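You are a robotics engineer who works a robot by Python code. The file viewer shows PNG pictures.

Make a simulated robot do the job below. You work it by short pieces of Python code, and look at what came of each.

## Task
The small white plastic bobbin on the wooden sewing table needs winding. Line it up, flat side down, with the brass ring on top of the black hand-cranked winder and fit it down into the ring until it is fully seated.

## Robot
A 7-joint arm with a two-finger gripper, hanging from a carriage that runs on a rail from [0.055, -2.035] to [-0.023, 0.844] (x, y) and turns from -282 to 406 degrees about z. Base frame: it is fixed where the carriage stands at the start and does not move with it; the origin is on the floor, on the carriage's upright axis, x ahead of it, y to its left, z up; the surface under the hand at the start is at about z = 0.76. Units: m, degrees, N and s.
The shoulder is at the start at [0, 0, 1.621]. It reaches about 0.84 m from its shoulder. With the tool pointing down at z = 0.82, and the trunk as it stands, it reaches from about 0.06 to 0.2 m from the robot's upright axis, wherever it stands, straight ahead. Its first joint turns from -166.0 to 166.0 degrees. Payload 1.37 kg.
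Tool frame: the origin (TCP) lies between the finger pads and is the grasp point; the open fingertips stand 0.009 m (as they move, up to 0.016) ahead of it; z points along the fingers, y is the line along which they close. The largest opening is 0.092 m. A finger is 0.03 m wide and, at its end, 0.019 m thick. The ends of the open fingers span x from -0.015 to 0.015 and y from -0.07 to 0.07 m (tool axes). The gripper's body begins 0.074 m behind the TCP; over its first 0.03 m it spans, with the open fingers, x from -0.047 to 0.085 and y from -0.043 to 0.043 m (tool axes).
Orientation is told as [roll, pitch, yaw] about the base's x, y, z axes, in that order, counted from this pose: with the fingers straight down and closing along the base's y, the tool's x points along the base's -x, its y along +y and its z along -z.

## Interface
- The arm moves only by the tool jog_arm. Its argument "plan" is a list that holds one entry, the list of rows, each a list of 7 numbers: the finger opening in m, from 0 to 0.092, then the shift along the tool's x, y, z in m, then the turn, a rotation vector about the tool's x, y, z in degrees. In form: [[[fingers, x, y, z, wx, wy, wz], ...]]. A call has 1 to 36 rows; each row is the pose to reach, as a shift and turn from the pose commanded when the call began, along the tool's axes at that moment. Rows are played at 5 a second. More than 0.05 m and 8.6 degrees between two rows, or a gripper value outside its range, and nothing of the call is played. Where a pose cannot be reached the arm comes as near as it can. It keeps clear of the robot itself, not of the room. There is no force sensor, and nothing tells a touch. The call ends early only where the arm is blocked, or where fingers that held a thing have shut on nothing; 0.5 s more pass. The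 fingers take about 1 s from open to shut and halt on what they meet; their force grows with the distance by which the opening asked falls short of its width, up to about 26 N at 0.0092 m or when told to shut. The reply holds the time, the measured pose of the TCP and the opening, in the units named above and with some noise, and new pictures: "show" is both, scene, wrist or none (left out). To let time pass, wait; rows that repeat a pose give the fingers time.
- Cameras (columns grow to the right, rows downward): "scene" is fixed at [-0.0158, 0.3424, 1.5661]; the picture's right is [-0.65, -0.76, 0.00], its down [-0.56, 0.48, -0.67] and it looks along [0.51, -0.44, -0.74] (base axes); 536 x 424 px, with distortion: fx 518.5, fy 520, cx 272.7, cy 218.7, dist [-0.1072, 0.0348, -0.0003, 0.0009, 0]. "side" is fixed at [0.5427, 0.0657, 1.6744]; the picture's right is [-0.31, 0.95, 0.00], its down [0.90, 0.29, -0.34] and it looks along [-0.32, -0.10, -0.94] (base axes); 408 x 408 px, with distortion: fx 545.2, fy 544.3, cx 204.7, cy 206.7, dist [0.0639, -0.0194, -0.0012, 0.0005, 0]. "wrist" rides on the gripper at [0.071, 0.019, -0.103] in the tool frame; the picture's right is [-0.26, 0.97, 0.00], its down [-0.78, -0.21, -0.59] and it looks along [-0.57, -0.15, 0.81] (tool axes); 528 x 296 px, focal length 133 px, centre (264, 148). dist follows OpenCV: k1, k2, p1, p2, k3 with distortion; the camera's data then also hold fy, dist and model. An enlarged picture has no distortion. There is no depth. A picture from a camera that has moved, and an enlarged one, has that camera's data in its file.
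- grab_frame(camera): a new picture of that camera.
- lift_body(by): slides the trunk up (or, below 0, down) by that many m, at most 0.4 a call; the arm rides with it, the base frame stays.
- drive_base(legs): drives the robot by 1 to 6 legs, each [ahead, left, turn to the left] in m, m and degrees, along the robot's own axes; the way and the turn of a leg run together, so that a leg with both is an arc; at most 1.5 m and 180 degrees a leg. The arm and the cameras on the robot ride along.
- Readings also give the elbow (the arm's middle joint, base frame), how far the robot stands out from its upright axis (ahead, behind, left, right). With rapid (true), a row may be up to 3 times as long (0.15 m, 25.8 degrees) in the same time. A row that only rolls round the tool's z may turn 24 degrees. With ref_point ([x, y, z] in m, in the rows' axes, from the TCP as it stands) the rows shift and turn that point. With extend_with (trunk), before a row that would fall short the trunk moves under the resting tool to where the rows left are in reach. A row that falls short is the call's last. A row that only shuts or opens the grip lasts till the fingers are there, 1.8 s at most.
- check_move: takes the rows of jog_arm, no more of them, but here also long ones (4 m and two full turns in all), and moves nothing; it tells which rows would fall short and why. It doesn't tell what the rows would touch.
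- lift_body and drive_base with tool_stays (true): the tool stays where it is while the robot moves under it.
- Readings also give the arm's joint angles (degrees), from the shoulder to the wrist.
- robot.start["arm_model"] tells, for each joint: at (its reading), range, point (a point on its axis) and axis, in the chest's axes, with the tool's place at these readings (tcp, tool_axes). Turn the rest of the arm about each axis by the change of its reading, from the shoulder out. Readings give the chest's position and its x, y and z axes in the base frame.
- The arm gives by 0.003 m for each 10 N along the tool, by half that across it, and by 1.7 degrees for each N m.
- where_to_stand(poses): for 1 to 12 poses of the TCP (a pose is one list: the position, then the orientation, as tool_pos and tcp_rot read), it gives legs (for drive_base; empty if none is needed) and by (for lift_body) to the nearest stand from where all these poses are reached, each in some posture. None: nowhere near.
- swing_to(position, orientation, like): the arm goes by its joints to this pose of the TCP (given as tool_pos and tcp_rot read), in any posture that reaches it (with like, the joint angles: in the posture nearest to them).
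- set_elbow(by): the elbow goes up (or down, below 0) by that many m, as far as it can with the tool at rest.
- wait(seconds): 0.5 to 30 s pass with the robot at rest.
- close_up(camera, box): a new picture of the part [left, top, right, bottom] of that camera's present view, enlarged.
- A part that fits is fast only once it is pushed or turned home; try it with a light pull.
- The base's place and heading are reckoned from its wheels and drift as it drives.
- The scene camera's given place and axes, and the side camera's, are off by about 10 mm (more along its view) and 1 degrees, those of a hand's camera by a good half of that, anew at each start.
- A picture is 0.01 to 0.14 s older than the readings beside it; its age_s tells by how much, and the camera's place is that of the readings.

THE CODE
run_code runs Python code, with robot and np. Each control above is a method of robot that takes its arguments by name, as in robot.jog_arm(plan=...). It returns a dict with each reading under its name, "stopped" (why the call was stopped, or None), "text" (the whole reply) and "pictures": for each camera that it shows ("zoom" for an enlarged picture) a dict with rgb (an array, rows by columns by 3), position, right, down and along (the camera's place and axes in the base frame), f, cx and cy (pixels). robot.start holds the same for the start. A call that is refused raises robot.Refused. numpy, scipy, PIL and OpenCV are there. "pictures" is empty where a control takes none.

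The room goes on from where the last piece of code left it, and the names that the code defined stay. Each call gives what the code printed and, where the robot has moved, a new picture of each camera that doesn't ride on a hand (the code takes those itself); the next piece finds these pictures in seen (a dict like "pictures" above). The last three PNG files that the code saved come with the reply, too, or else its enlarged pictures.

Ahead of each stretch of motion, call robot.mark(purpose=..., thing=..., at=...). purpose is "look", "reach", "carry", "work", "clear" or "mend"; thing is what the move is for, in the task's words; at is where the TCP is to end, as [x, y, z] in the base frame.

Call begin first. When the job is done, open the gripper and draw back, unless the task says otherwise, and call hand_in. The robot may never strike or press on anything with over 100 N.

Request:
begin()

```text
The code runs in /workdir/runs/start0.
time_s: 0.0
tool_pos: [0.327, -0.1834, 1.1404]
tcp_rot: [0.1, -0.1, 0.0]
grip_width: 0.0916
joint angles: [20.0, -0.2, 17.1, 87.3, 0.0, -104.2, -20.0]
elbow: [0.0708, -0.0282, 1.327]
trunk travel left (down, up): [-0.66, 0.0]
robot x, y, heading: [0.0036, 0.0022, 0.2]
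stands out: [0.39, 0.094, 0.129, 0.254]
chest position: [-0.0012, -0.0006, 1.6223]
chest axes: [[1.0, 0.0, 0.0], [0.0, 1.0, 0.0], [0.0, 0.0, 1.0]]
at 0 s; pictures: scene, side
```

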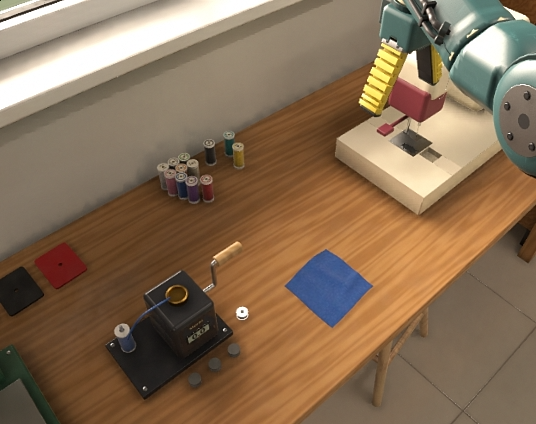

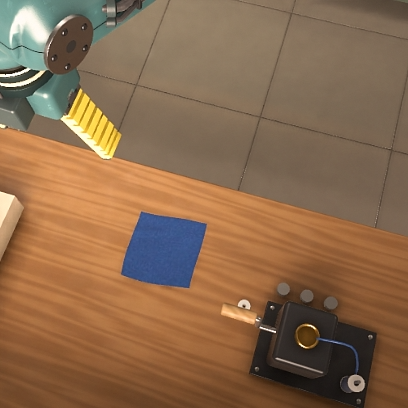

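```python
from PIL import Image
print(robot.start.keys())
print(robot.start['arm_model'])
print(robot.start['text'])
for k,p in robot.start['pictures'].items():
    print(k,{a:b for a,b in p.items() if a!='rgb'})
z1=robot.close_up(camera='scene',box=[150,250,270,345])
z2=robot.close_up(camera='side',box=[215,270,345,380])
for z in (z1,z2):
    print({a:b for a,b in z['pictures']['zoom'].items() if a!='rgb'}, z['pictures']['zoom']['rgb'].shape)
```

```text
dict_keys(['stopped', 'text', 'time_s', 'tool_pos', 'tcp_rot', 'grip_width', 'joint angles', 'elbow', 'trunk travel left (down, up)', 'robot x, y, heading', 'stands out', 'chest position', 'chest axes', 'pictures', 'arm_model'])
{'at': [19.95, -0.25, 17.1, 87.32, 0.0, -104.16, -19.95], 'range': [[-164.0, 164.0], [-66.0, 124.0], [-26.0, 95.0], [2.0, 147.0], [-164.0, 164.0], [-115.0, 115.0], [-172.0, 172.0]], 'point': [[0.0, 0.0, 0.0983], [0.0, 0.0, 0.0], [-0.0006, 0.0002, -0.1559], [0.0734, -0.0266, -0.2949], [0.1664, -0.0604, -0.3061], [0.3263, -0.1827, -0.2576], [0.3263, -0.1827, -0.3276]], 'axis': [[0.0, 0.0, -1.0], [-0.3413, -0.94, 0.0], [-0.3413, -0.94, 0.0], [-0.3413, -0.94, 0.0], [0.9114, -0.3309, 0.2448], [-0.3413, -0.94, 0.0], [0.0001, -0.0001, -1.0]], 'slides': [False, False, False, False, False, False, False], 'tcp': [0.3263, -0.1827, -0.4806], 'tool_axes': [[-1.0, 0.0, -0.0001], [0.0, 1.0, -0.0001], [0.0001, -0.0001, -1.0]]}
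time_s: 0.0
tool_pos: [0.327, -0.1834, 1.1404]
tcp_rot: [0.1, -0.1, 0.0]
grip_width: 0.0916
joint angles: [20.0, -0.2, 17.1, 87.3, 0.0, -104.2, -20.0]
elbow: [0.0708, -0.0282, 1.327]
trunk travel left (down, up): [-0.66, 0.0]
robot x, y, heading: [0.0036, 0.0022, 0.2]
stands out: [0.39, 0.094, 0.129, 0.254]
chest position: [-0.0012, -0.0006, 1.6223]
chest axes: [[1.0, 0.0, 0.0], [0.0, 1.0, 0.0], [0.0, 0.0, 1.0]]
scene {'position': array([-0.0158,  0.3424,  1.5661]), 'right': array([-0.6506, -0.7594,  0.    ]), 'down': array([-0.5605,  0.4802, -0.6747]), 'along': array([ 0.5124, -0.439 , -0.7381]), 'f': 518.5, 'cx': 272.7, 'cy': 218.7, 'fy': 520.0, 'dist': array([-0.1072,  0.0348, -0.0003,  0.0009,  0.    ]), 'model': 'radial', 'age_s': 0.054}
wrist {'position': array([ 0.255 , -0.162 ,  1.2425]), 'right': array([ 0.2634,  0.9647, -0.0022]), 'down': array([ 0.7798, -0.2116,  0.5891]), 'along': array([ 0.5679, -0.1568, -0.808 ]), 'f': 132.8, 'cx': 264.0, 'cy': 148.0, 'age_s': 0.052}
side {'position': array([0.5427, 0.0657, 1.6744]), 'right': array([-0.308 ,  0.9514,  0.    ]), 'down': array([ 0.8951,  0.2898, -0.3389]), 'along': array([-0.3224, -0.1044, -0.9408]), 'f': 545.2, 'cx': 204.7, 'cy': 206.7, 'fy': 544.3, 'dist': array([ 0.0639, -0.0194, -0.0012,  0.0005,  0.    ]), 'model': 'radial', 'age_s': 0.045}
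{'position': array([-0.0158,  0.3424,  1.5661]), 'right': array([-0.6506, -0.7594,  0.    ]), 'down': array([-0.5605,  0.4802, -0.6747]), 'along': array([ 0.5124, -0.439 , -0.7381]), 'f': 2266.2, 'cx': 545.4, 'cy': -136.6, 'age_s': 0.054} (421, 536, 3)
{'position': array([0.5427, 0.0657, 1.6744]), 'right': array([-0.308 ,  0.9514,  0.    ]), 'down': array([ 0.8951,  0.2898, -0.3389]), 'along': array([-0.3224, -0.1044, -0.9408]), 'f': 1719.2, 'cx': -32.4, 'cy': -167.8, 'age_s': 0.045} (408, 408, 3)
at 0 s; pictures: 002_zoom.png, 003_zoom.png
```

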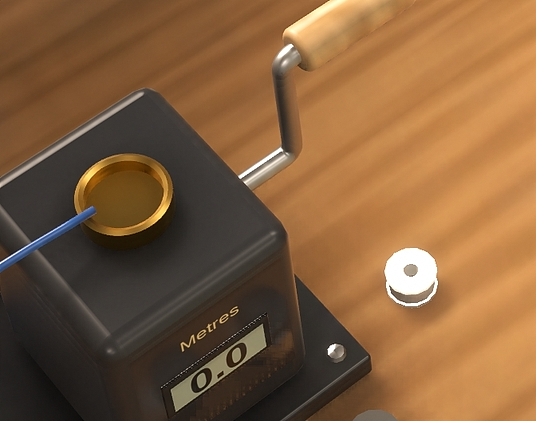

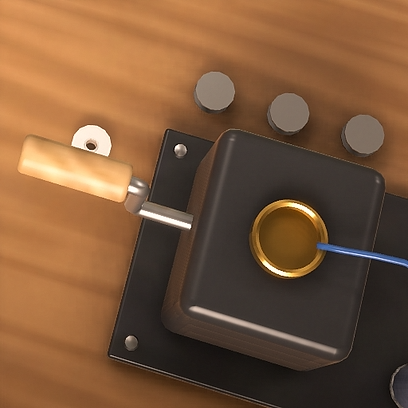

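```python
import cv2
def save(rgb,name,s=1):
    im=Image.fromarray(rgb)
    if s!=1: im=im.resize((int(im.width*s),int(im.height*s)),Image.BICUBIC)
    im.save(name)
Z={}
Z['sb']=robot.close_up(camera='scene',box=[218,294,266,332])['pictures']['zoom']
Z['sr']=robot.close_up(camera='scene',box=[153,276,201,314])['pictures']['zoom']
Z['db']=robot.close_up(camera='side',box=[220,283,268,331])['pictures']['zoom']
Z['dr']=robot.close_up(camera='side',box=[284,312,332,360])['pictures']['zoom']
for k,p in Z.items(): print(k,p['f'],p['cx'],p['cy'],p['rgb'].shape)
save(np.hstack([Z['sb']['rgb'],Z['sr']['rgb']]),'a.png',1.5)
save(np.hstack([Z['db']['rgb'],Z['dr']['rgb']]),'b.png',2)
save(robot.start['pictures']['wrist']['rgb'],'c.png',2)
```

```text
sb 5673.1 606.2 -823.5 (421, 536, 3)
sr 5647.7 1318.4 -624.7 (421, 536, 3)
db 4637.5 -129.7 -649.2 (408, 408, 3)
dr 4653.1 -672.7 -895.9 (408, 408, 3)
at 0 s; pictures: a.png, b.png, c.png
```

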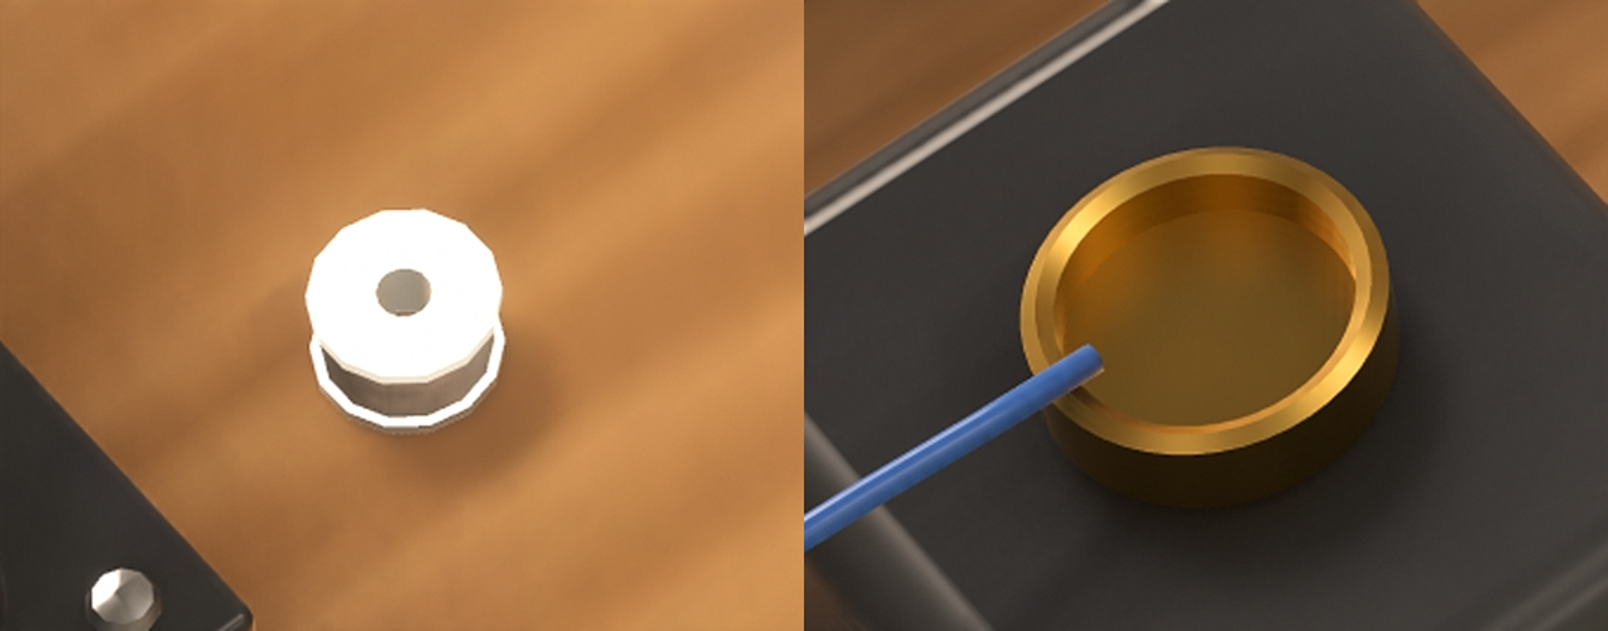

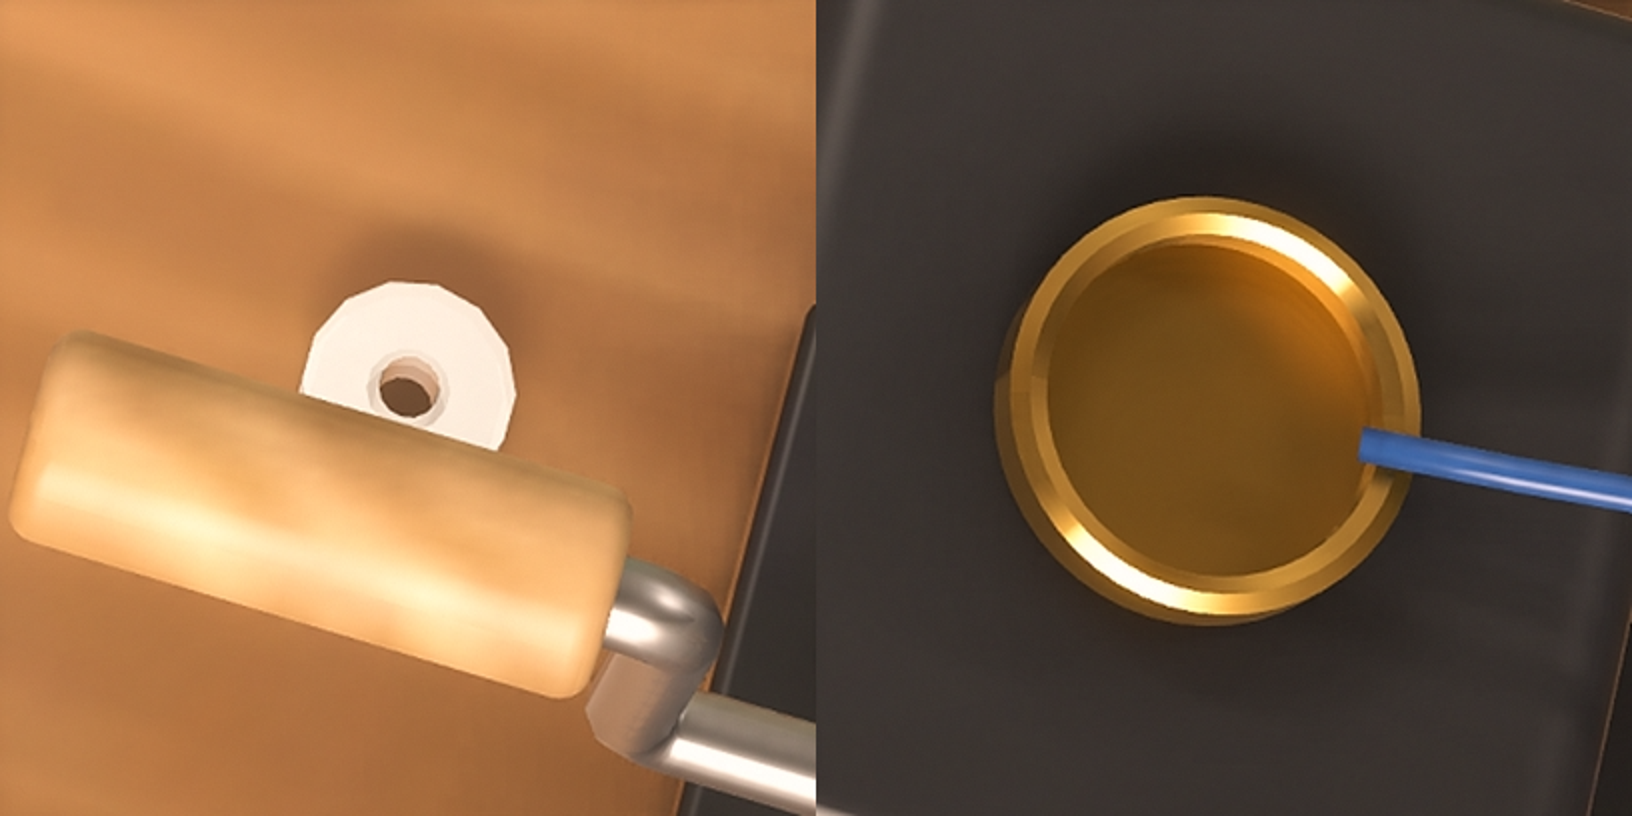

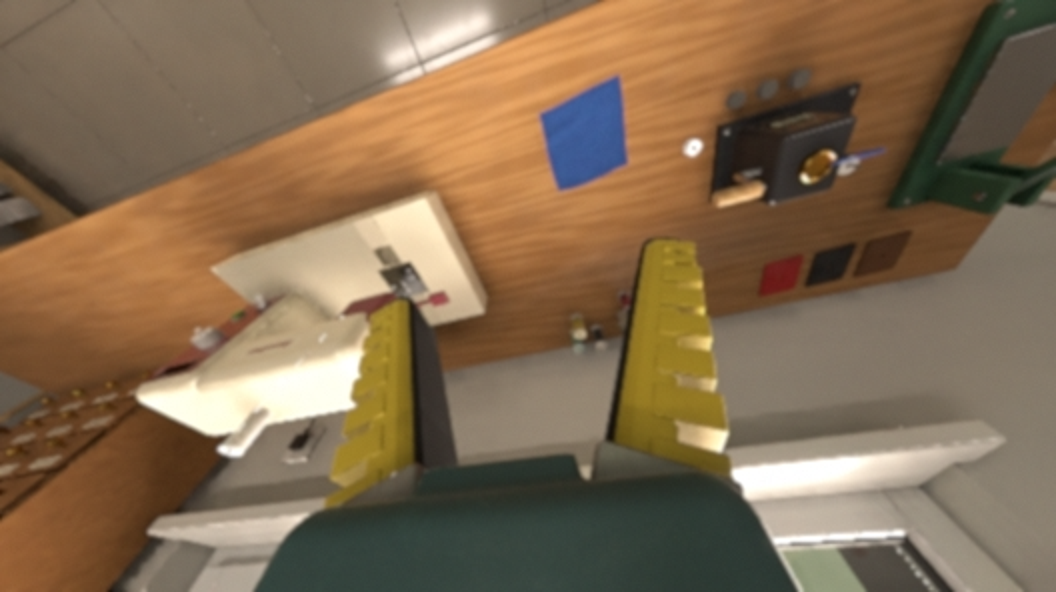

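```python
def ray(p,u,v):
    if 'dist' in p:
        K=np.array([[p['f'],0,p['cx']],[0,p['fy'],p['cy']],[0,0,1]])
        x,y=cv2.undistortPoints(np.array([[[u,v]]],float),K,np.array(p['dist']))[0,0]
    else:
        x,y=(u-p['cx'])/p['f'],(v-p['cy'])/p['f']
    d=p['right']*x+p['down']*y+p['along']
    return np.array(p['position']),d/np.linalg.norm(d)
def tri(rays):
    A=np.zeros((3,3));b=np.zeros(3)
    for o,d in rays:
        M=np.eye(3)-np.outer(d,d);A+=M;b+=M@o
    X=np.linalg.solve(A,b)
    return X,[np.linalg.norm((np.eye(3)-np.outer(d,d))@(X-o)) for o,d in rays]
def onz(r,z):
    o,d=r;return o+d*(z-o[2])/d[2]
def proj(p,X):
    X=np.atleast_2d(X)-p['position']
    c=np.stack([X@p['right'],X@p['down'],X@p['along']],1)
    if 'dist' in p:
        K=np.array([[p['f'],0,p['cx']],[0,p['fy'],p['cy']],[0,0,1]])
        return cv2.projectPoints(c,np.zeros(3),np.zeros(3),K,np.array(p['dist']))[0][:,0]
    return np.stack([p['cx']+p['f']*c[:,0]/c[:,2],p['cy']+p['f']*c[:,1]/c[:,2]],1)
np.set_printoptions(precision=4,suppress=True)
W0=robot.start['pictures']['wrist'];S0=robot.start['pictures']['scene'];D0=robot.start['pictures']['side']
rb=[ray(Z['sb'],404/1.5,292/1.5),ray(Z['db'],409/2,387/2)]
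rr=[ray(Z['sr'],1205/1.5-536,300/1.5),ray(Z['dr'],1215/2-408,405/2)]
print('bob',tri(rb)); print('ring',tri(rr))
print('bob3',tri(rb+[ray(W0,693/2,147/2)])); print('ring3',tri(rr+[ray(W0,819/2,167/2)]))
B,_=tri(rb);Rg,_=tri(rr)
print('bob dia',196/1.5/5673*((B-S0['position'])@S0['along']),215/2/4637*((B-D0['position'])@D0['along']))
d=((Rg-D0['position'])@D0['along'])/4653/2
print('ring outer',410*d,'chamfer',372*d,'inner',335*d)
A=z1['pictures']['zoom'];C=z2['pictures']['zoom']
print('handle root',tri([ray(A,296,48),ray(C,130,183)]))
print('handle tip',tri([ray(S0,240,245),ray(D0,222,309)]))
print('screw',tri([ray(A,336,351),ray(C,180,151)]))
print('base corner',tri([ray(A,370,357),ray(C,166,129)]))
print('thread end',tri([ray(Z['sr'],1097/1.5-536,358/1.5),ray(Z['dr'],1362/2-408,445/2)]))
print('cloth',tri([ray(S0,332,326),ray(D0,207,224)]),tri([ray(S0,373,286),ray(D0,141,212)]),tri([ray(S0,326,250),ray(D0,121,274)]),tri([ray(S0,285,286),ray(D0,189,288)]))
print('box corner',tri([ray(A,283,237),ray(C,228,133)]),tri([ray(A,147,92),ray(C,183,310)]))
Z['wb']=robot.close_up(camera='wrist',box=[335,45,435,105])['pictures']['zoom']
```

```text
bob (array([0.3832, 0.0758, 0.8091]), [np.float64(0.005011241798934668), np.float64(0.005011241798934658)])
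ring (array([0.4155, 0.1684, 0.9147]), [np.float64(0.0036084544652586177), np.float64(0.003608454465258656)])
bob3 (array([0.3813, 0.0701, 0.7895]), [np.float64(0.009811896108318317), np.float64(0.010475425459138005), np.float64(0.011616647367576555)])
ring3 (array([0.415 , 0.1656, 0.8964]), [np.float64(0.009767123295919621), np.float64(0.008572120961299882), np.float64(0.010423127286841015)])
bob dia 0.020274641237323286 0.02004035532709284
ring outer 0.03282575637962409 chamfer 0.029783369202976 inner 0.02682104484676602
handle root (array([0.4164, 0.0941, 0.9326]), [np.float64(0.004896394649069705), np.float64(0.004896394649069711)])
handle tip (array([0.4184, 0.046 , 0.9309]), [np.float64(0.005674912982712671), np.float64(0.005674912982712602)])
screw (array([0.3731, 0.1192, 0.81  ]), [np.float64(0.004587746266392367), np.float64(0.004587746266392397)])
base corner (array([0.3641, 0.1099, 0.807 ]), [np.float64(0.0043789527244725715), np.float64(0.004378952724472566)])
thread end (array([0.4152, 0.18  , 0.9167]), [np.float64(0.0036499428584097805), np.float64(0.003649942858409753)])
cloth (array([ 0.2674, -0.0239,  0.7991]), [np.float64(0.006627869939465382), np.float64(0.0066278699394653855)]) (array([ 0.2794, -0.1393,  0.7947]), [np.float64(0.007775420362924155), np.float64(0.007775420362924161)]) (array([ 0.3922, -0.1316,  0.7989]), [np.float64(0.007018911958184468), np.float64(0.007018911958184452)]) (array([ 0.3806, -0.018 ,  0.7997]), [np.float64(0.006430224698120937), np.float64(0.006430224698121)])
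box corner (array([0.3758, 0.1322, 0.8978]), [np.float64(0.004179344304181143), np.float64(0.004179344304181132)]) (array([0.457 , 0.1335, 0.9003]), [np.float64(0.0038963658952881606), np.float64(0.003896365895288323)])
at 0 s; pictures: 008_zoom.png
```

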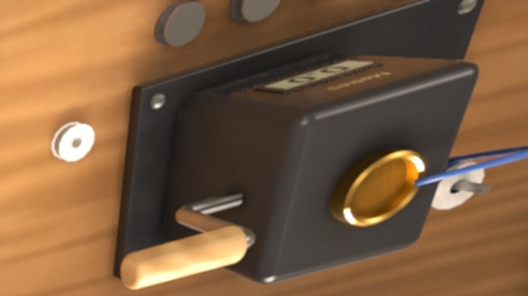

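```python
Z['sg']=robot.close_up(camera='scene',box=[340,0,500,126])['pictures']['zoom']
Z['dg']=robot.close_up(camera='side',box=[0,30,140,170])['pictures']['zoom']
Z['wg']=robot.close_up(camera='wrist',box=[150,100,390,250])['pictures']['zoom']
save(Z['sg']['rgb'],'a.png',2);save(Z['dg']['rgb'],'b.png',2);save(Z['wg']['rgb'],'c.png',2)
```

```text
at 0 s; pictures: a.png, b.png, c.png
```

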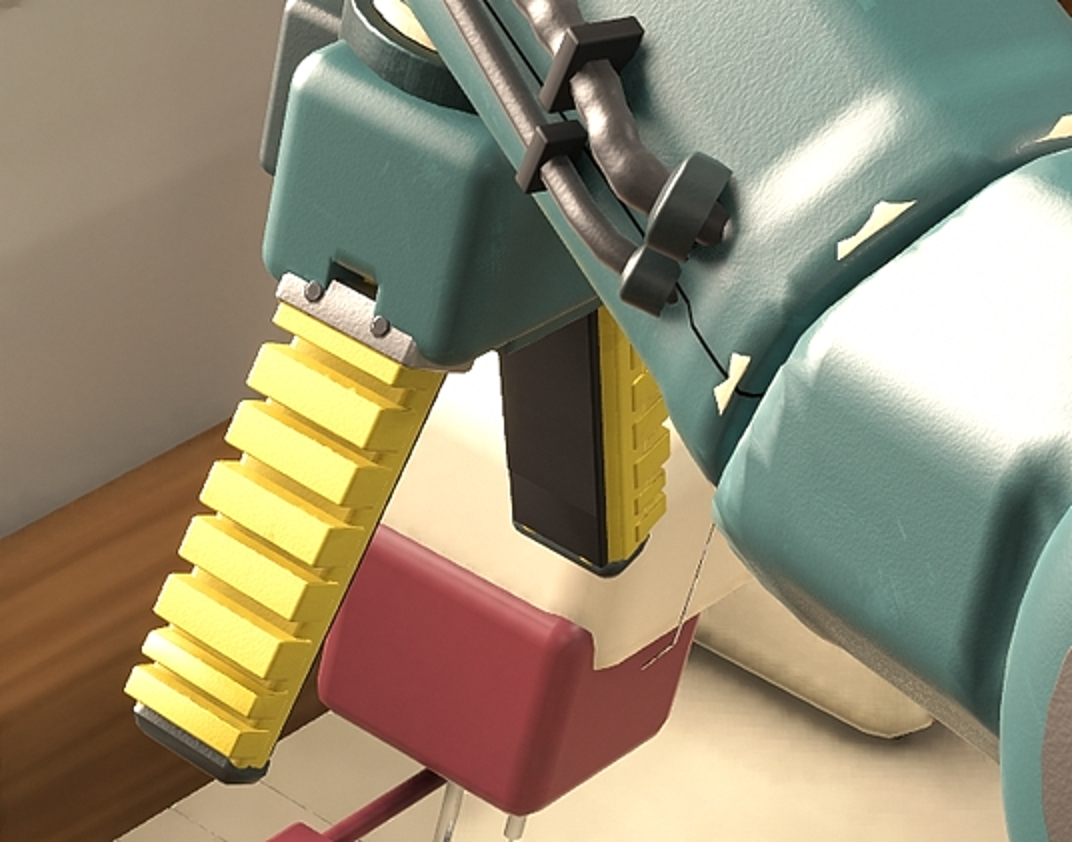

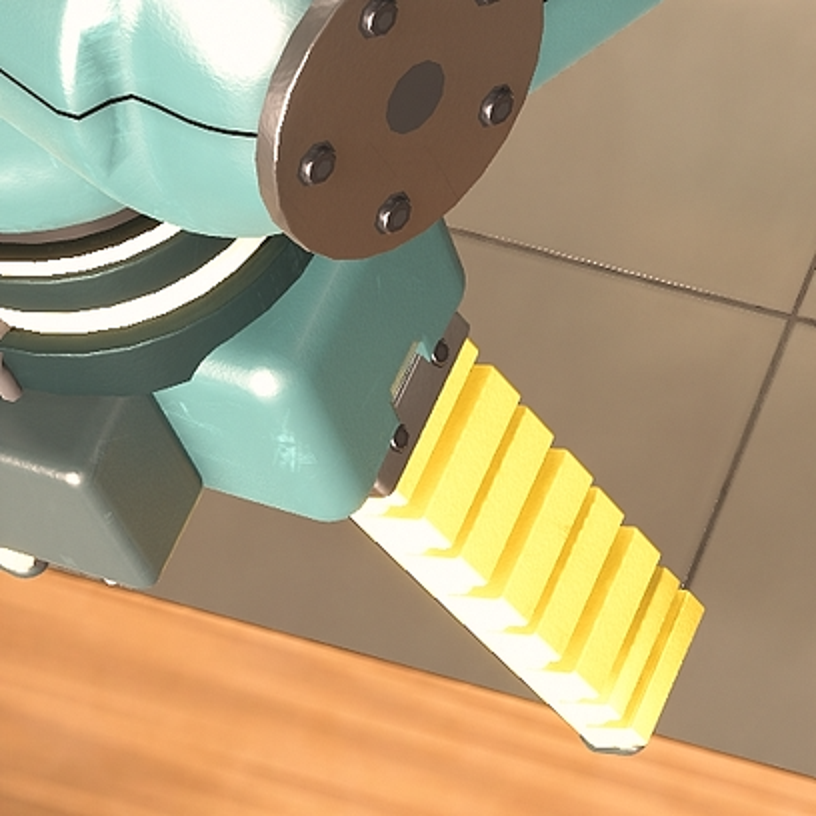

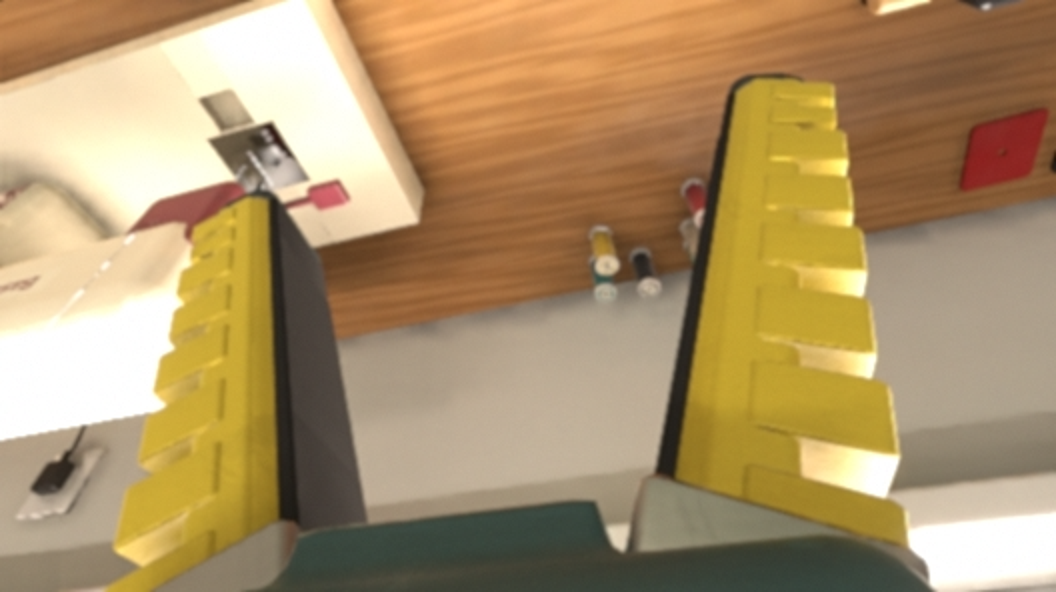

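```python
from PIL import ImageDraw
SZ={'scene':(536,424),'side':(408,408),'wrist':(528,296)}
def zoom(cam,u,v,h):
    W,H=SZ[cam]; w=h*W/H
    l=min(max(u-w/2,0),W-w); t=min(max(v-h/2,0),H-h)
    r=robot.close_up(camera=cam,box=[int(round(l)),int(round(t)),int(round(l+w)),int(round(t+h))])
    p=r['pictures']['zoom']; p['cam']=cam
    return p
def patch(p,full,u,v,n=130,s=2):
    o,d=ray(full,u,v); c=proj(p,p['position']+d)[0]
    x0=int(round(c[0]-n/2));y0=int(round(c[1]-n/2))
    im=Image.fromarray(p['rgb']).crop((x0,y0,x0+n,y0+n)).resize((n*s,n*s),Image.BICUBIC)
    q=dict(p);q['rgb']=np.array(im);q['f']=p['f']*s;q['cx']=(p['cx']-x0)*s;q['cy']=(p['cy']-y0)*s
    return q
FULL={'scene':S0,'side':D0,'wrist':W0}
L={'scene':{'sc1':(225,329),'sc2':(145,388),'sc3':(113,346),'cl1':(332,326),'cl2':(373,286),'cl3':(326,250),'cl4':(285,286),'g1':(234,350),'g3':(195,379),'red':(60,264),'blk':(16,290),'yel':(238,146),'mc':(419,209),'bob':(242,312),'pin':(122,328)},
'side':{'sc1':(272,307),'sc2':(371,337),'sc3':(359,401),'cl1':(207,224),'cl2':(141,212),'cl3':(121,274),'cl4':(189,288),'g1':(283,288),'g3':(331,303),'mc':(16,196),'bob':(244,305),'pin':(357,384)},
'wrist':{'sc1':(364,65),'sc2':(423,46),'cl1':(310,38),'cl2':(270,57),'cl3':(279,95),'cl4':(314,81),'g1':(369,50),'g3':(401,39),'red':(391,137),'blk':(416,132),'yel':(290,167),'mc':(217,98),'bob':(346,74),'pin':(428,82)}}
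P={}
def montage(ps,name,cols=5):
    n=ps[0][1]['rgb'].shape[0]
    rows=(len(ps)+cols-1)//cols
    im=Image.new('RGB',(cols*n,rows*n))
    dr=ImageDraw.Draw(im)
    for i,(k,q) in enumerate(ps):
        im.paste(Image.fromarray(q['rgb']),((i%cols)*n,(i//cols)*n)); dr.text(((i%cols)*n+3,(i//cols)*n+3),k,fill=(0,255,0))
    im.save(name)
for cam,nm in zip(L,'abc'):
    ps=[]
    for k,(u,v) in L[cam].items():
        p=zoom(cam,u,v,SZ[cam][1]/6)
        q=patch(p,FULL[cam],u,v,n=100,s=3);P[cam,k]=q;ps.append((k,q))
    montage(ps,nm+'.png')
```

```text
at 0 s; pictures: a.png, b.png, c.png
```

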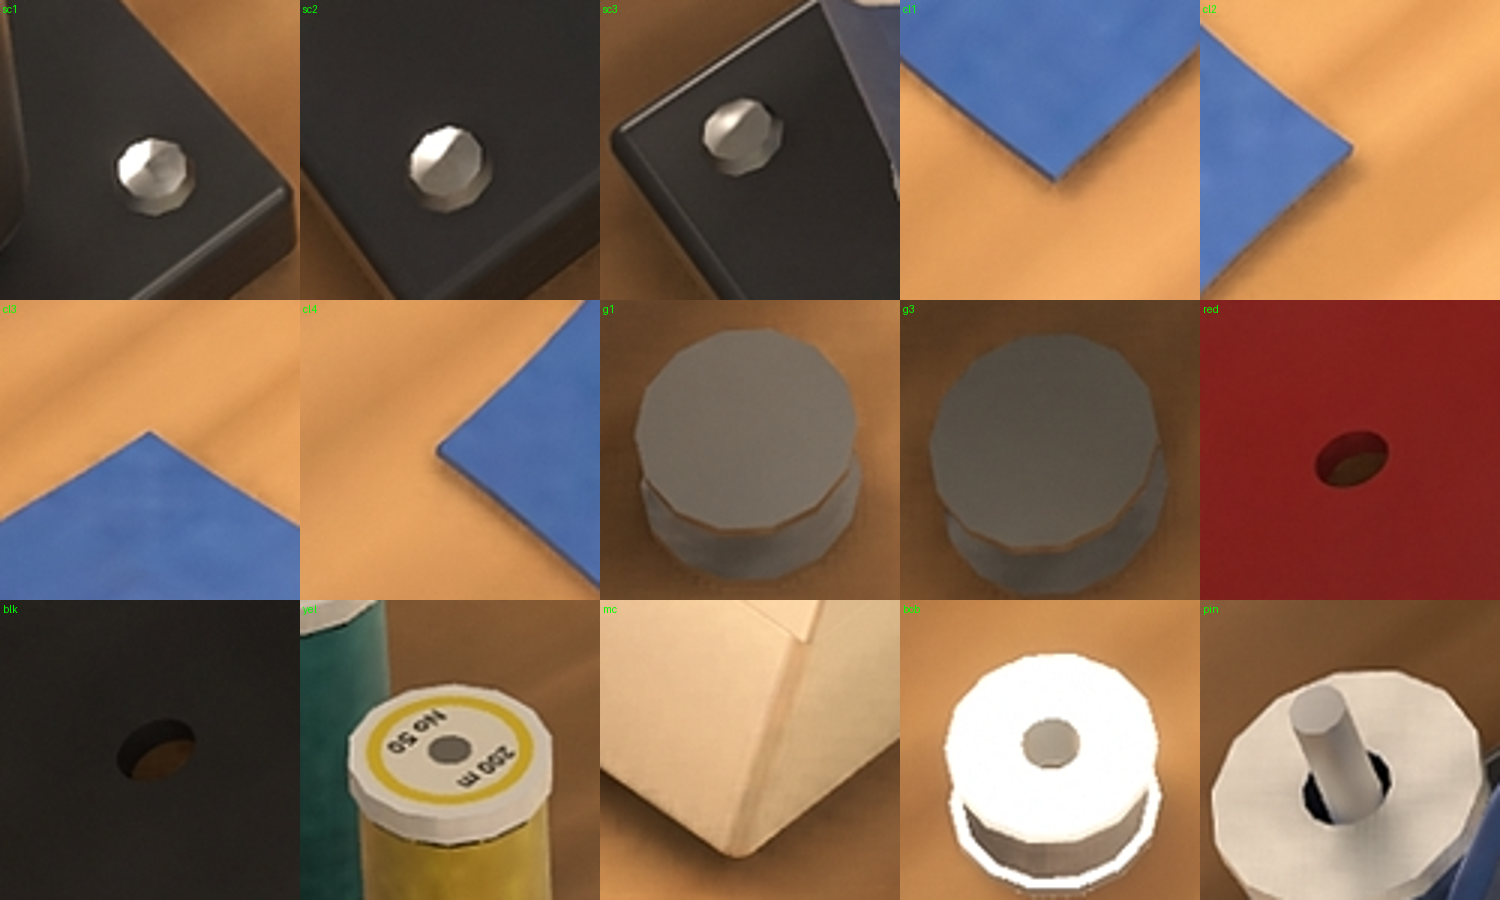

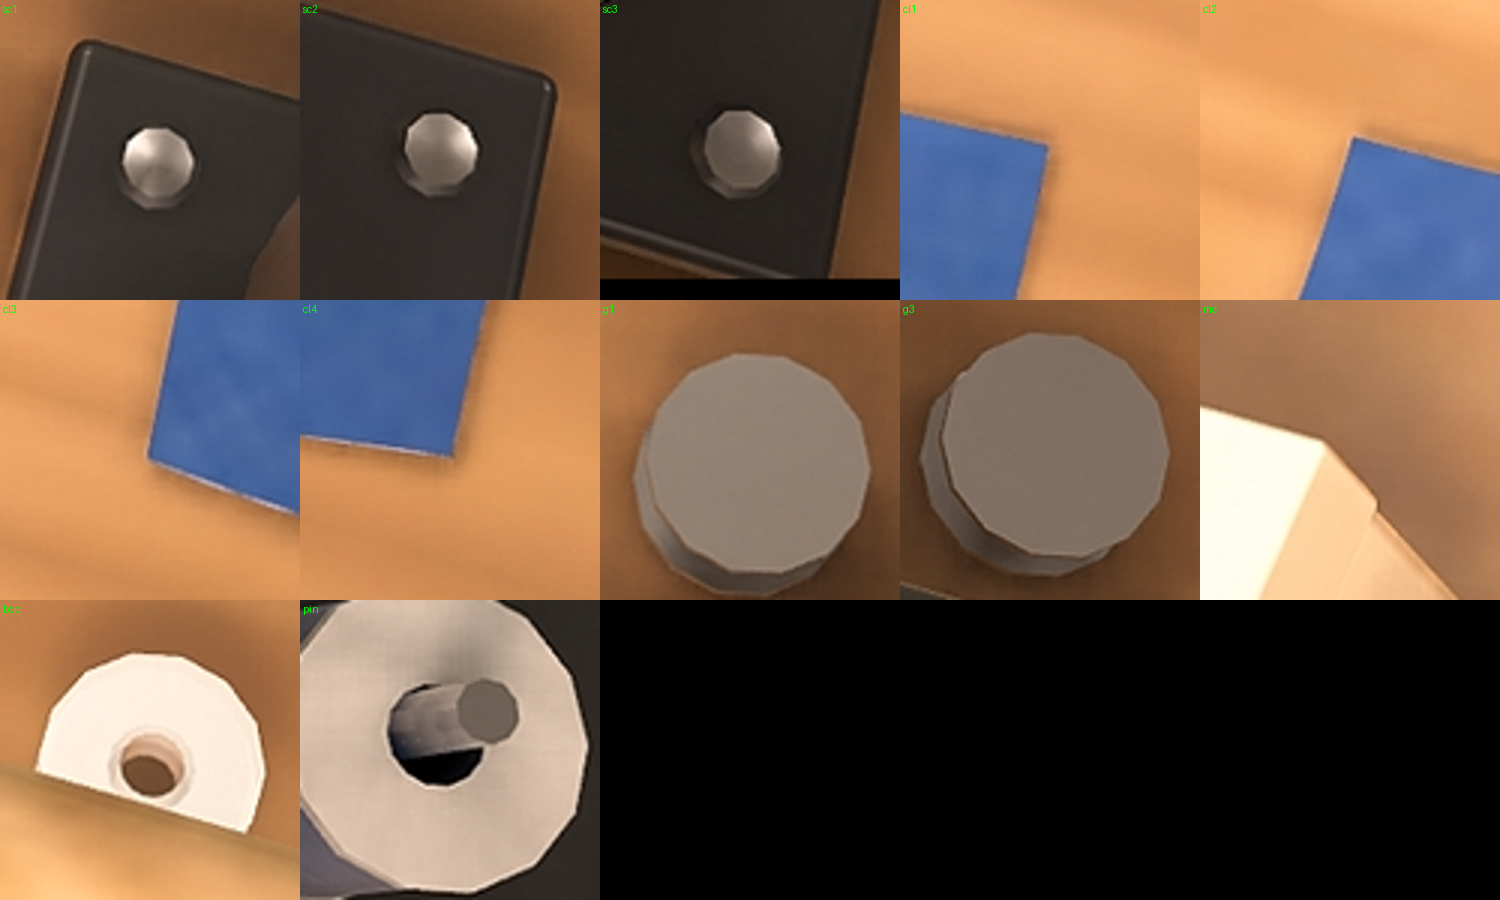

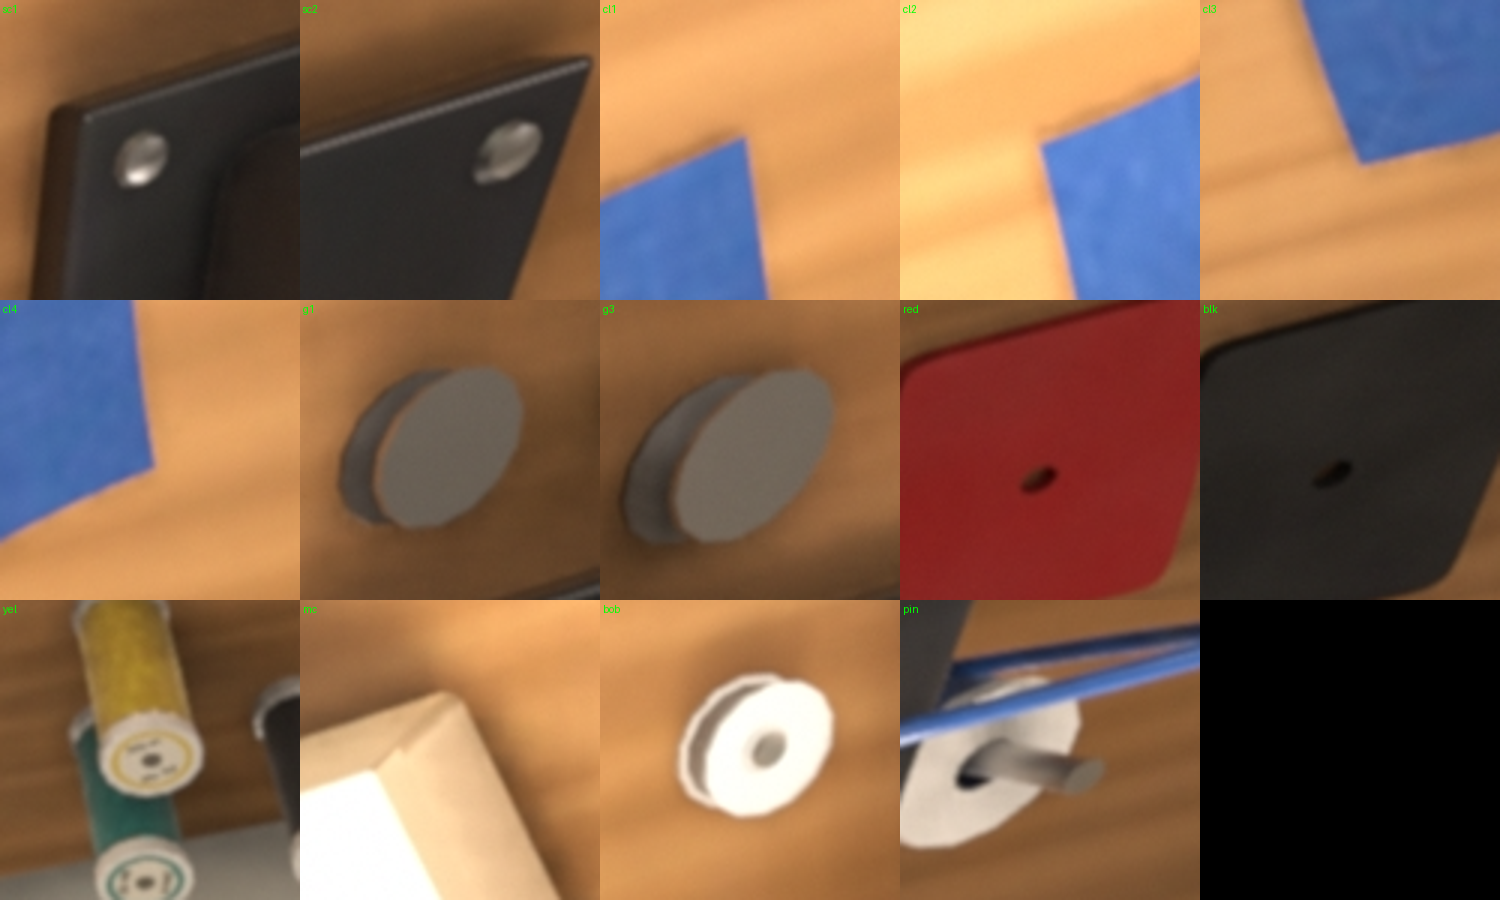

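```python
from scipy.spatial.transform import Rotation as Rot
from scipy.optimize import least_squares
R0=np.diag([-1.,1,-1])
def Rof(rpy): return Rot.from_euler('xyz',rpy,degrees=True).as_matrix()@R0
def rpyof(R): return Rot.from_matrix(R@R0.T).as_euler('xyz',degrees=True)
def camR(p): return np.stack([p['right'],p['down'],p['along']],1)
def meanpose(n=12):
    ps=[];rs=[];cp=[];cr=[]
    for i in range(n):
        r=robot.grab_frame(camera='wrist'); w=r['pictures']['wrist']
        if 'tool_pos' in r: ps.append(r['tool_pos']);rs.append(r['tcp_rot'])
        cp.append(w['position']);cr.append(camR(w))
    return ps,rs,cp,cr,r
ps,rs,cp,cr,r=meanpose(5)
print(r.keys(),r['text']);print(ps,rs,np.array(cp))
Rt=Rof(robot.start['tcp_rot']);print(Rt.T@(W0['position']-robot.start['tool_pos']),Rt.T@camR(W0))
```

```text
dict_keys(['stopped', 'text', 'taken', 'pictures']) taken
[] [] [[ 0.255  -0.162   1.2425]
 [ 0.255  -0.162   1.2425]
 [ 0.255  -0.162   1.2425]
 [ 0.255  -0.162   1.2425]
 [ 0.255  -0.162   1.2425]]
[ 0.0718  0.0216 -0.1022] [[-0.2634 -0.7808 -0.5665]
 [ 0.9647 -0.2106 -0.1582]
 [ 0.0043 -0.5881  0.8087]]
at 0 s; pictures: none, as the robot has not moved
```

```python
picks={'scene':{'sc1':(152,169),'sc2':(447,161),'sc3':(737,128),'cl1':(1056,177),'cl2':(1353,148),'cl3':(150,432),'cl4':(437,447),'g1':(746,429),'g3':(1044,440),'red':(1352,459),'blk':(156,749),'yel':(450,749),'bob':(1051,743),'pin':(1318,710)},
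'side':{'sc1':(158,162),'sc2':(441,149),'sc3':(743,149),'cl1':(1049,146),'cl2':(1353,137),'cl3':(148,457),'cl4':(454,456),'g1':(759,463),'g3':(1056,444),'bob':(153,765),'pin':(488,711)},
'wrist':{'sc1':(144,160),'sc2':(513,151),'cl1':(746,137),'cl2':(1041,147),'cl3':(1362,165),'cl4':(155,466),'g1':(450,447),'g3':(755,455),'red':(1039,479),'blk':(1333,474),'yel':(151,760),'bob':(769,749),'pin':(1086,776)}}
OBS=[] # cam, view, name, pic, u, v, sigma(rad)
def slim(p): return {k:v for k,v in p.items() if k!='rgb'}
for cam in picks:
    for k,(u,v) in picks[cam].items():
        q=P[cam,k];OBS.append((cam,0,k,slim(q),u%300,v%300,2.0/q['f']+0.00005))
def add(cam,view,k,p,u,v,s=1.0): OBS.append((cam,view,k,slim(p),u,v,s/p['f']+0.00005))
add('scene',0,'ring',Z['sr'],1205/1.5-536,301/1.5);add('side',0,'ring',Z['dr'],1215/2-408,405/2);add('wrist',0,'ring',Z['wb'],383,188,1.5)
add('scene',0,'Ts1',Z['sg'],314/2,292/2);add('scene',0,'Ts2',Z['sg'],379/2,327/2)
add('side',0,'Ts1',Z['dg'],401/2,438/2);add('side',0,'Ts2',Z['dg'],442/2,353/2)
add('scene',0,'thr',Z['sr'],1097/1.5-536,358/1.5,2);add('side',0,'thr',Z['dr'],1362/2-408,445/2,2)
# last rib's outer corners on the +y finger
add('scene',0,'Tr2',Z['sg'],228/2,759/2,2);add('side',0,'Tr2',Z['dg'],705/2,608/2,2);add('wrist',0,'Tr2',Z['wg'],834/2,84/2,1)
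add('scene',0,'Tr1',Z['sg'],124/2,690/2,2);add('side',0,'Tr1',Z['dg'],645/2,742/2,2)
TP={0:(np.array([0.3263,-0.1827,1.1404]),Rof([0,0,0]))}
def corr(p,cam,view,C):
    q=dict(p);R=camR(p);pos=np.array(p['position'])
    if cam=='wrist' and ('v',view) in C:
        c=C['v',view];R=Rot.from_rotvec(c[3:]).as_matrix()@R;pos=pos+c[:3]
    c=C[cam];pos=pos+R@c[:3];R=R@Rot.from_rotvec(c[3:]).as_matrix()
    q['position']=pos;q['right'],q['down'],q['along']=R.T
    return q
def extra(X,C):
    r=[(X['g1'][2]-X['g3'][2])/3e-4,(X['sc1'][2]-X['sc2'][2])/3e-4,(X['sc1'][2]-X['sc3'][2])/3e-4,(X['red'][2]-X['blk'][2])/1e-3]
    r+=[(X[k][2]-X['red'][2]+0.001)/0.002 for k in('cl1','cl2','cl3','cl4')]
    r+=[(X['cl1'][2]-0.761)/0.005]
    t,R=TP[0]
    for a,b in(('Ts1','Ts2'),('Tr1','Tr2')):
        a=R.T@(X[a]-t);b=R.T@(X[b]-t);r+=[(a[0]+b[0])/0.002,(a[1]-b[1])/0.001,(a[2]-b[2])/0.001]
    r+=[(b[1]-0.068)/0.003,(b[2]-0.002)/0.004]
    return r
def bundle(verbose=True):
    names=sorted({o[2] for o in OBS});views=sorted({o[1] for o in OBS if o[0]=='wrist'})
    ck=['scene','side','wrist']+[('v',v) for v in views]
    sg={'scene':[.01,.01,.015]+[.0175]*3,'side':[.01,.01,.015]+[.0175]*3,'wrist':[.005,.005,.008]+[.01]*3}
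    sig=np.array([sg.get(k,[.001]*3+[.002]*3) for k in ck])
    X0=[tri([ray(o[3],o[4],o[5]) for o in OBS if o[2]==n])[0] for n in names]
    def un(x): return dict(zip(names,x[sig.size:].reshape(-1,3))),dict(zip(ck,x[:sig.size].reshape(-1,6)))
    def f(x):
        X,C=un(x);r=[]
        for cam,view,k,p,u,v,s in OBS:
            r+=list((proj(corr(p,cam,view,C),X[k])[0]-[u,v])/p['f']/s)
        return np.r_[r,x[:sig.size]/sig.ravel(),extra(X,C)]
    s=least_squares(f,np.r_[np.zeros(sig.size),np.ravel(X0)],x_scale=0.01)
    X,C=un(s.x);sd=un(np.sqrt(np.diag(np.linalg.inv(s.jac.T@s.jac))))
    if verbose:
        print('cost',s.cost,len(s.fun)-len(s.x))
        for k in C: print(k,C[k][:3]*1e3,np.degrees(C[k][3:]))
        for k in X: print(k,X[k],sd[0][k]*1e3)
        for i,o in enumerate(OBS):
            if np.abs(s.fun[2*i:2*i+2]).max()>2.5: print('res',o[:3],s.fun[2*i:2*i+2])
        print(np.array(extra(X,C)))
    return X,C
X,CC=bundle()
```

```text
cost 7.565133530433623 61
scene [ 2.9847 11.7976 12.719 ] [-0.7284 -0.0127 -0.7014]
side [-5.9861  3.6437  1.0574] [ 0.4241 -0.3624  0.0887]
wrist [-2.2263 -3.8267  2.2351] [-0.3092 -0.086   0.0845]
('v', 0) [-0.123  -0.059  -0.1182] [-0.004  -0.0117 -0.0048]
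Tr1 [ 0.3409 -0.1141  1.1439] [0.8843 2.5454 2.9056]
Tr2 [ 0.3119 -0.1138  1.1438] [0.8654 2.4602 2.8232]
Ts1 [ 0.3346 -0.1442  1.2254] [0.789  2.5776 3.219 ]
Ts2 [ 0.3181 -0.144   1.2254] [0.7851 2.5716 3.2164]
blk [0.6845 0.3627 0.7598] [5.3728 6.2687 4.3599]
bob [0.3787 0.0685 0.7685] [2.209  3.3535 4.1473]
cl1 [ 0.2585 -0.0349  0.759 ] [1.9428 2.8724 4.1922]
cl2 [ 0.2722 -0.1536  0.7589] [1.7689 2.8155 4.2496]
cl3 [ 0.3902 -0.1466  0.7592] [1.7747 2.8767 4.2856]
cl4 [ 0.3772 -0.0281  0.7591] [1.8816 2.9423 4.2394]
g1 [0.331  0.1228 0.7685] [2.409  3.6491 4.14  ]
g3 [0.3292 0.2033 0.7686] [2.8375 4.2461 4.1437]
pin [0.4449 0.2563 0.8374] [3.2647 4.7319 3.6637]
red [0.6865 0.272  0.7598] [5.0309 5.5558 4.3286]
ring [0.4119 0.1649 0.8773] [2.5771 3.9329 3.3929]
sc1 [0.3676 0.1135 0.7704] [2.3938 3.6125 4.1324]
sc2 [0.364  0.2746 0.7704] [3.2664 4.8557 4.1407]
sc3 [0.4645 0.2769 0.7704] [3.562  4.9901 4.1416]
thr [0.4116 0.1769 0.8796] [2.649  4.0251 3.4217]
yel [ 0.6911 -0.1647  0.8119] [4.2727 3.9121 4.3224]
[-0.1907 -0.0586 -0.1466 -0.0264  0.1142  0.0587  0.1937  0.1625 -0.3991
 -0.0071 -0.1966  0.0322 -0.1229 -0.3076 -0.1542  0.2901 -1.3446]
at 0 s; pictures: none, as the robot has not moved
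```

```python
def cp_(p,cam,view=0): return corr(p,cam,view,CC)
def circ(c,r,n=60,R=np.eye(3)):
    a=np.linspace(0,2*np.pi,n);return np.array(c)+np.stack([r*np.cos(a),r*np.sin(a),0*a],1)@R.T
def over(p,curves,s=3,crop=None):
    im=Image.fromarray(p['rgb']);im=im.resize((im.width*s,im.height*s),Image.BICUBIC);d=ImageDraw.Draw(im)
    for pts,col in curves:
        for u,v in proj(p,pts)*s: d.ellipse([u-1,v-1,u+1,v+1],fill=col)
    if crop: im=im.crop([c*s for c in crop])
    return np.array(im)
ez=np.array([0,0,1.])
B=X['bob'];G=X['ring']
cb=[(circ(B,.0105),'red'),(circ(B-.011*ez,.0105),'blue')]
cg=[(circ(G,.0173),'red'),(circ(G-.0015*ez,.0141),'lime'),(circ(G-.007*ez,.0141),'cyan'),(circ(G-.01*ez,.0173),'blue')]
a=over(cp_(Z['sb'],'scene'),cb,3,(170,80,370,360));b=over(cp_(Z['sr'],'scene'),cg,3,(120,80,420,360))
save(np.hstack([a,b]),'a.png')
Z['wr']=zoom('wrist',409,84,40)
save(over(cp_(Z['wr'],'wrist'),cg,3),'b.png')
sA=cp_(A,'scene');dC=cp_(C,'side');wB=cp_(Z['wb'],'wrist');s0=cp_(S0,'scene');d0=cp_(D0,'side')
print('handle root',tri([ray(sA,296,48),ray(dC,130,183),ray(wB,240,242)]))
print('handle tip',tri([ray(dC,20,153),ray(wB,130,272)]))
print('box corner',tri([ray(sA,283,237),ray(dC,228,133)]),tri([ray(sA,147,92),ray(dC,183,310)]))
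print('base corner',tri([ray(sA,370,357),ray(dC,166,129)]))
t,R=TP[0]
sg=cp_(Z['sg'],'scene');dg=cp_(Z['dg'],'side');wg=cp_(Z['wg'],'wrist')
for n,rr in {'greybox low corner':[ray(sg,262/2,168/2),ray(dg,155/2,585/2)],'body front low':[ray(sg,268/2,272/2),ray(dg,345/2,518/2)],
 'L tip inner':[ray(sg,268/2,772/2),ray(wg,735/2,80/2)],'R tip inner':[ray(sg,605/2,573/2),ray(wg,273/2,193/2)],'R tip inner far':[ray(sg,514/2,528/2),ray(wg,320/2,256/2)]}.items():
    x,e=tri(rr);print(n,R.T@(x-t),e)
```

```text
handle root (array([0.4132, 0.0883, 0.8954]), [np.float64(0.0005193532092791514), np.float64(0.0005142582832983756), np.float64(0.0006284186758245796)])
handle tip (array([0.4152, 0.0381, 0.8932]), [np.float64(0.000588869968304331), np.float64(0.0005888699683043906)])
box corner (array([0.3711, 0.1273, 0.8615]), [np.float64(8.200985016427508e-06), np.float64(8.200985016425321e-06)]) (array([0.4554, 0.1289, 0.8605]), [np.float64(0.00011004748057170644), np.float64(0.00011004748057175555)])
base corner (array([0.3587, 0.1037, 0.7672]), [np.float64(0.0002796579788978307), np.float64(0.0002796579788977565)])
greybox low corner [-0.0452  0.0127 -0.0868] [np.float64(4.423511744469632e-05), np.float64(4.423511744474864e-05)]
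body front low [-0.0229  0.0341 -0.0814] [np.float64(0.00016920985956749823), np.float64(0.00016920985956748788)]
L tip inner [0.0142 0.054  0.0075] [np.float64(0.00013443485676067527), np.float64(0.0001344348567607832)]
R tip inner [ 0.0131 -0.0586  0.0077] [np.float64(8.115182817683193e-05), np.float64(8.115182817675223e-05)]
R tip inner far [-0.0117 -0.0585  0.0091] [np.float64(0.0005130814041722831), np.float64(0.00051308140417237)]
at 0 s; pictures: a.png, b.png
```

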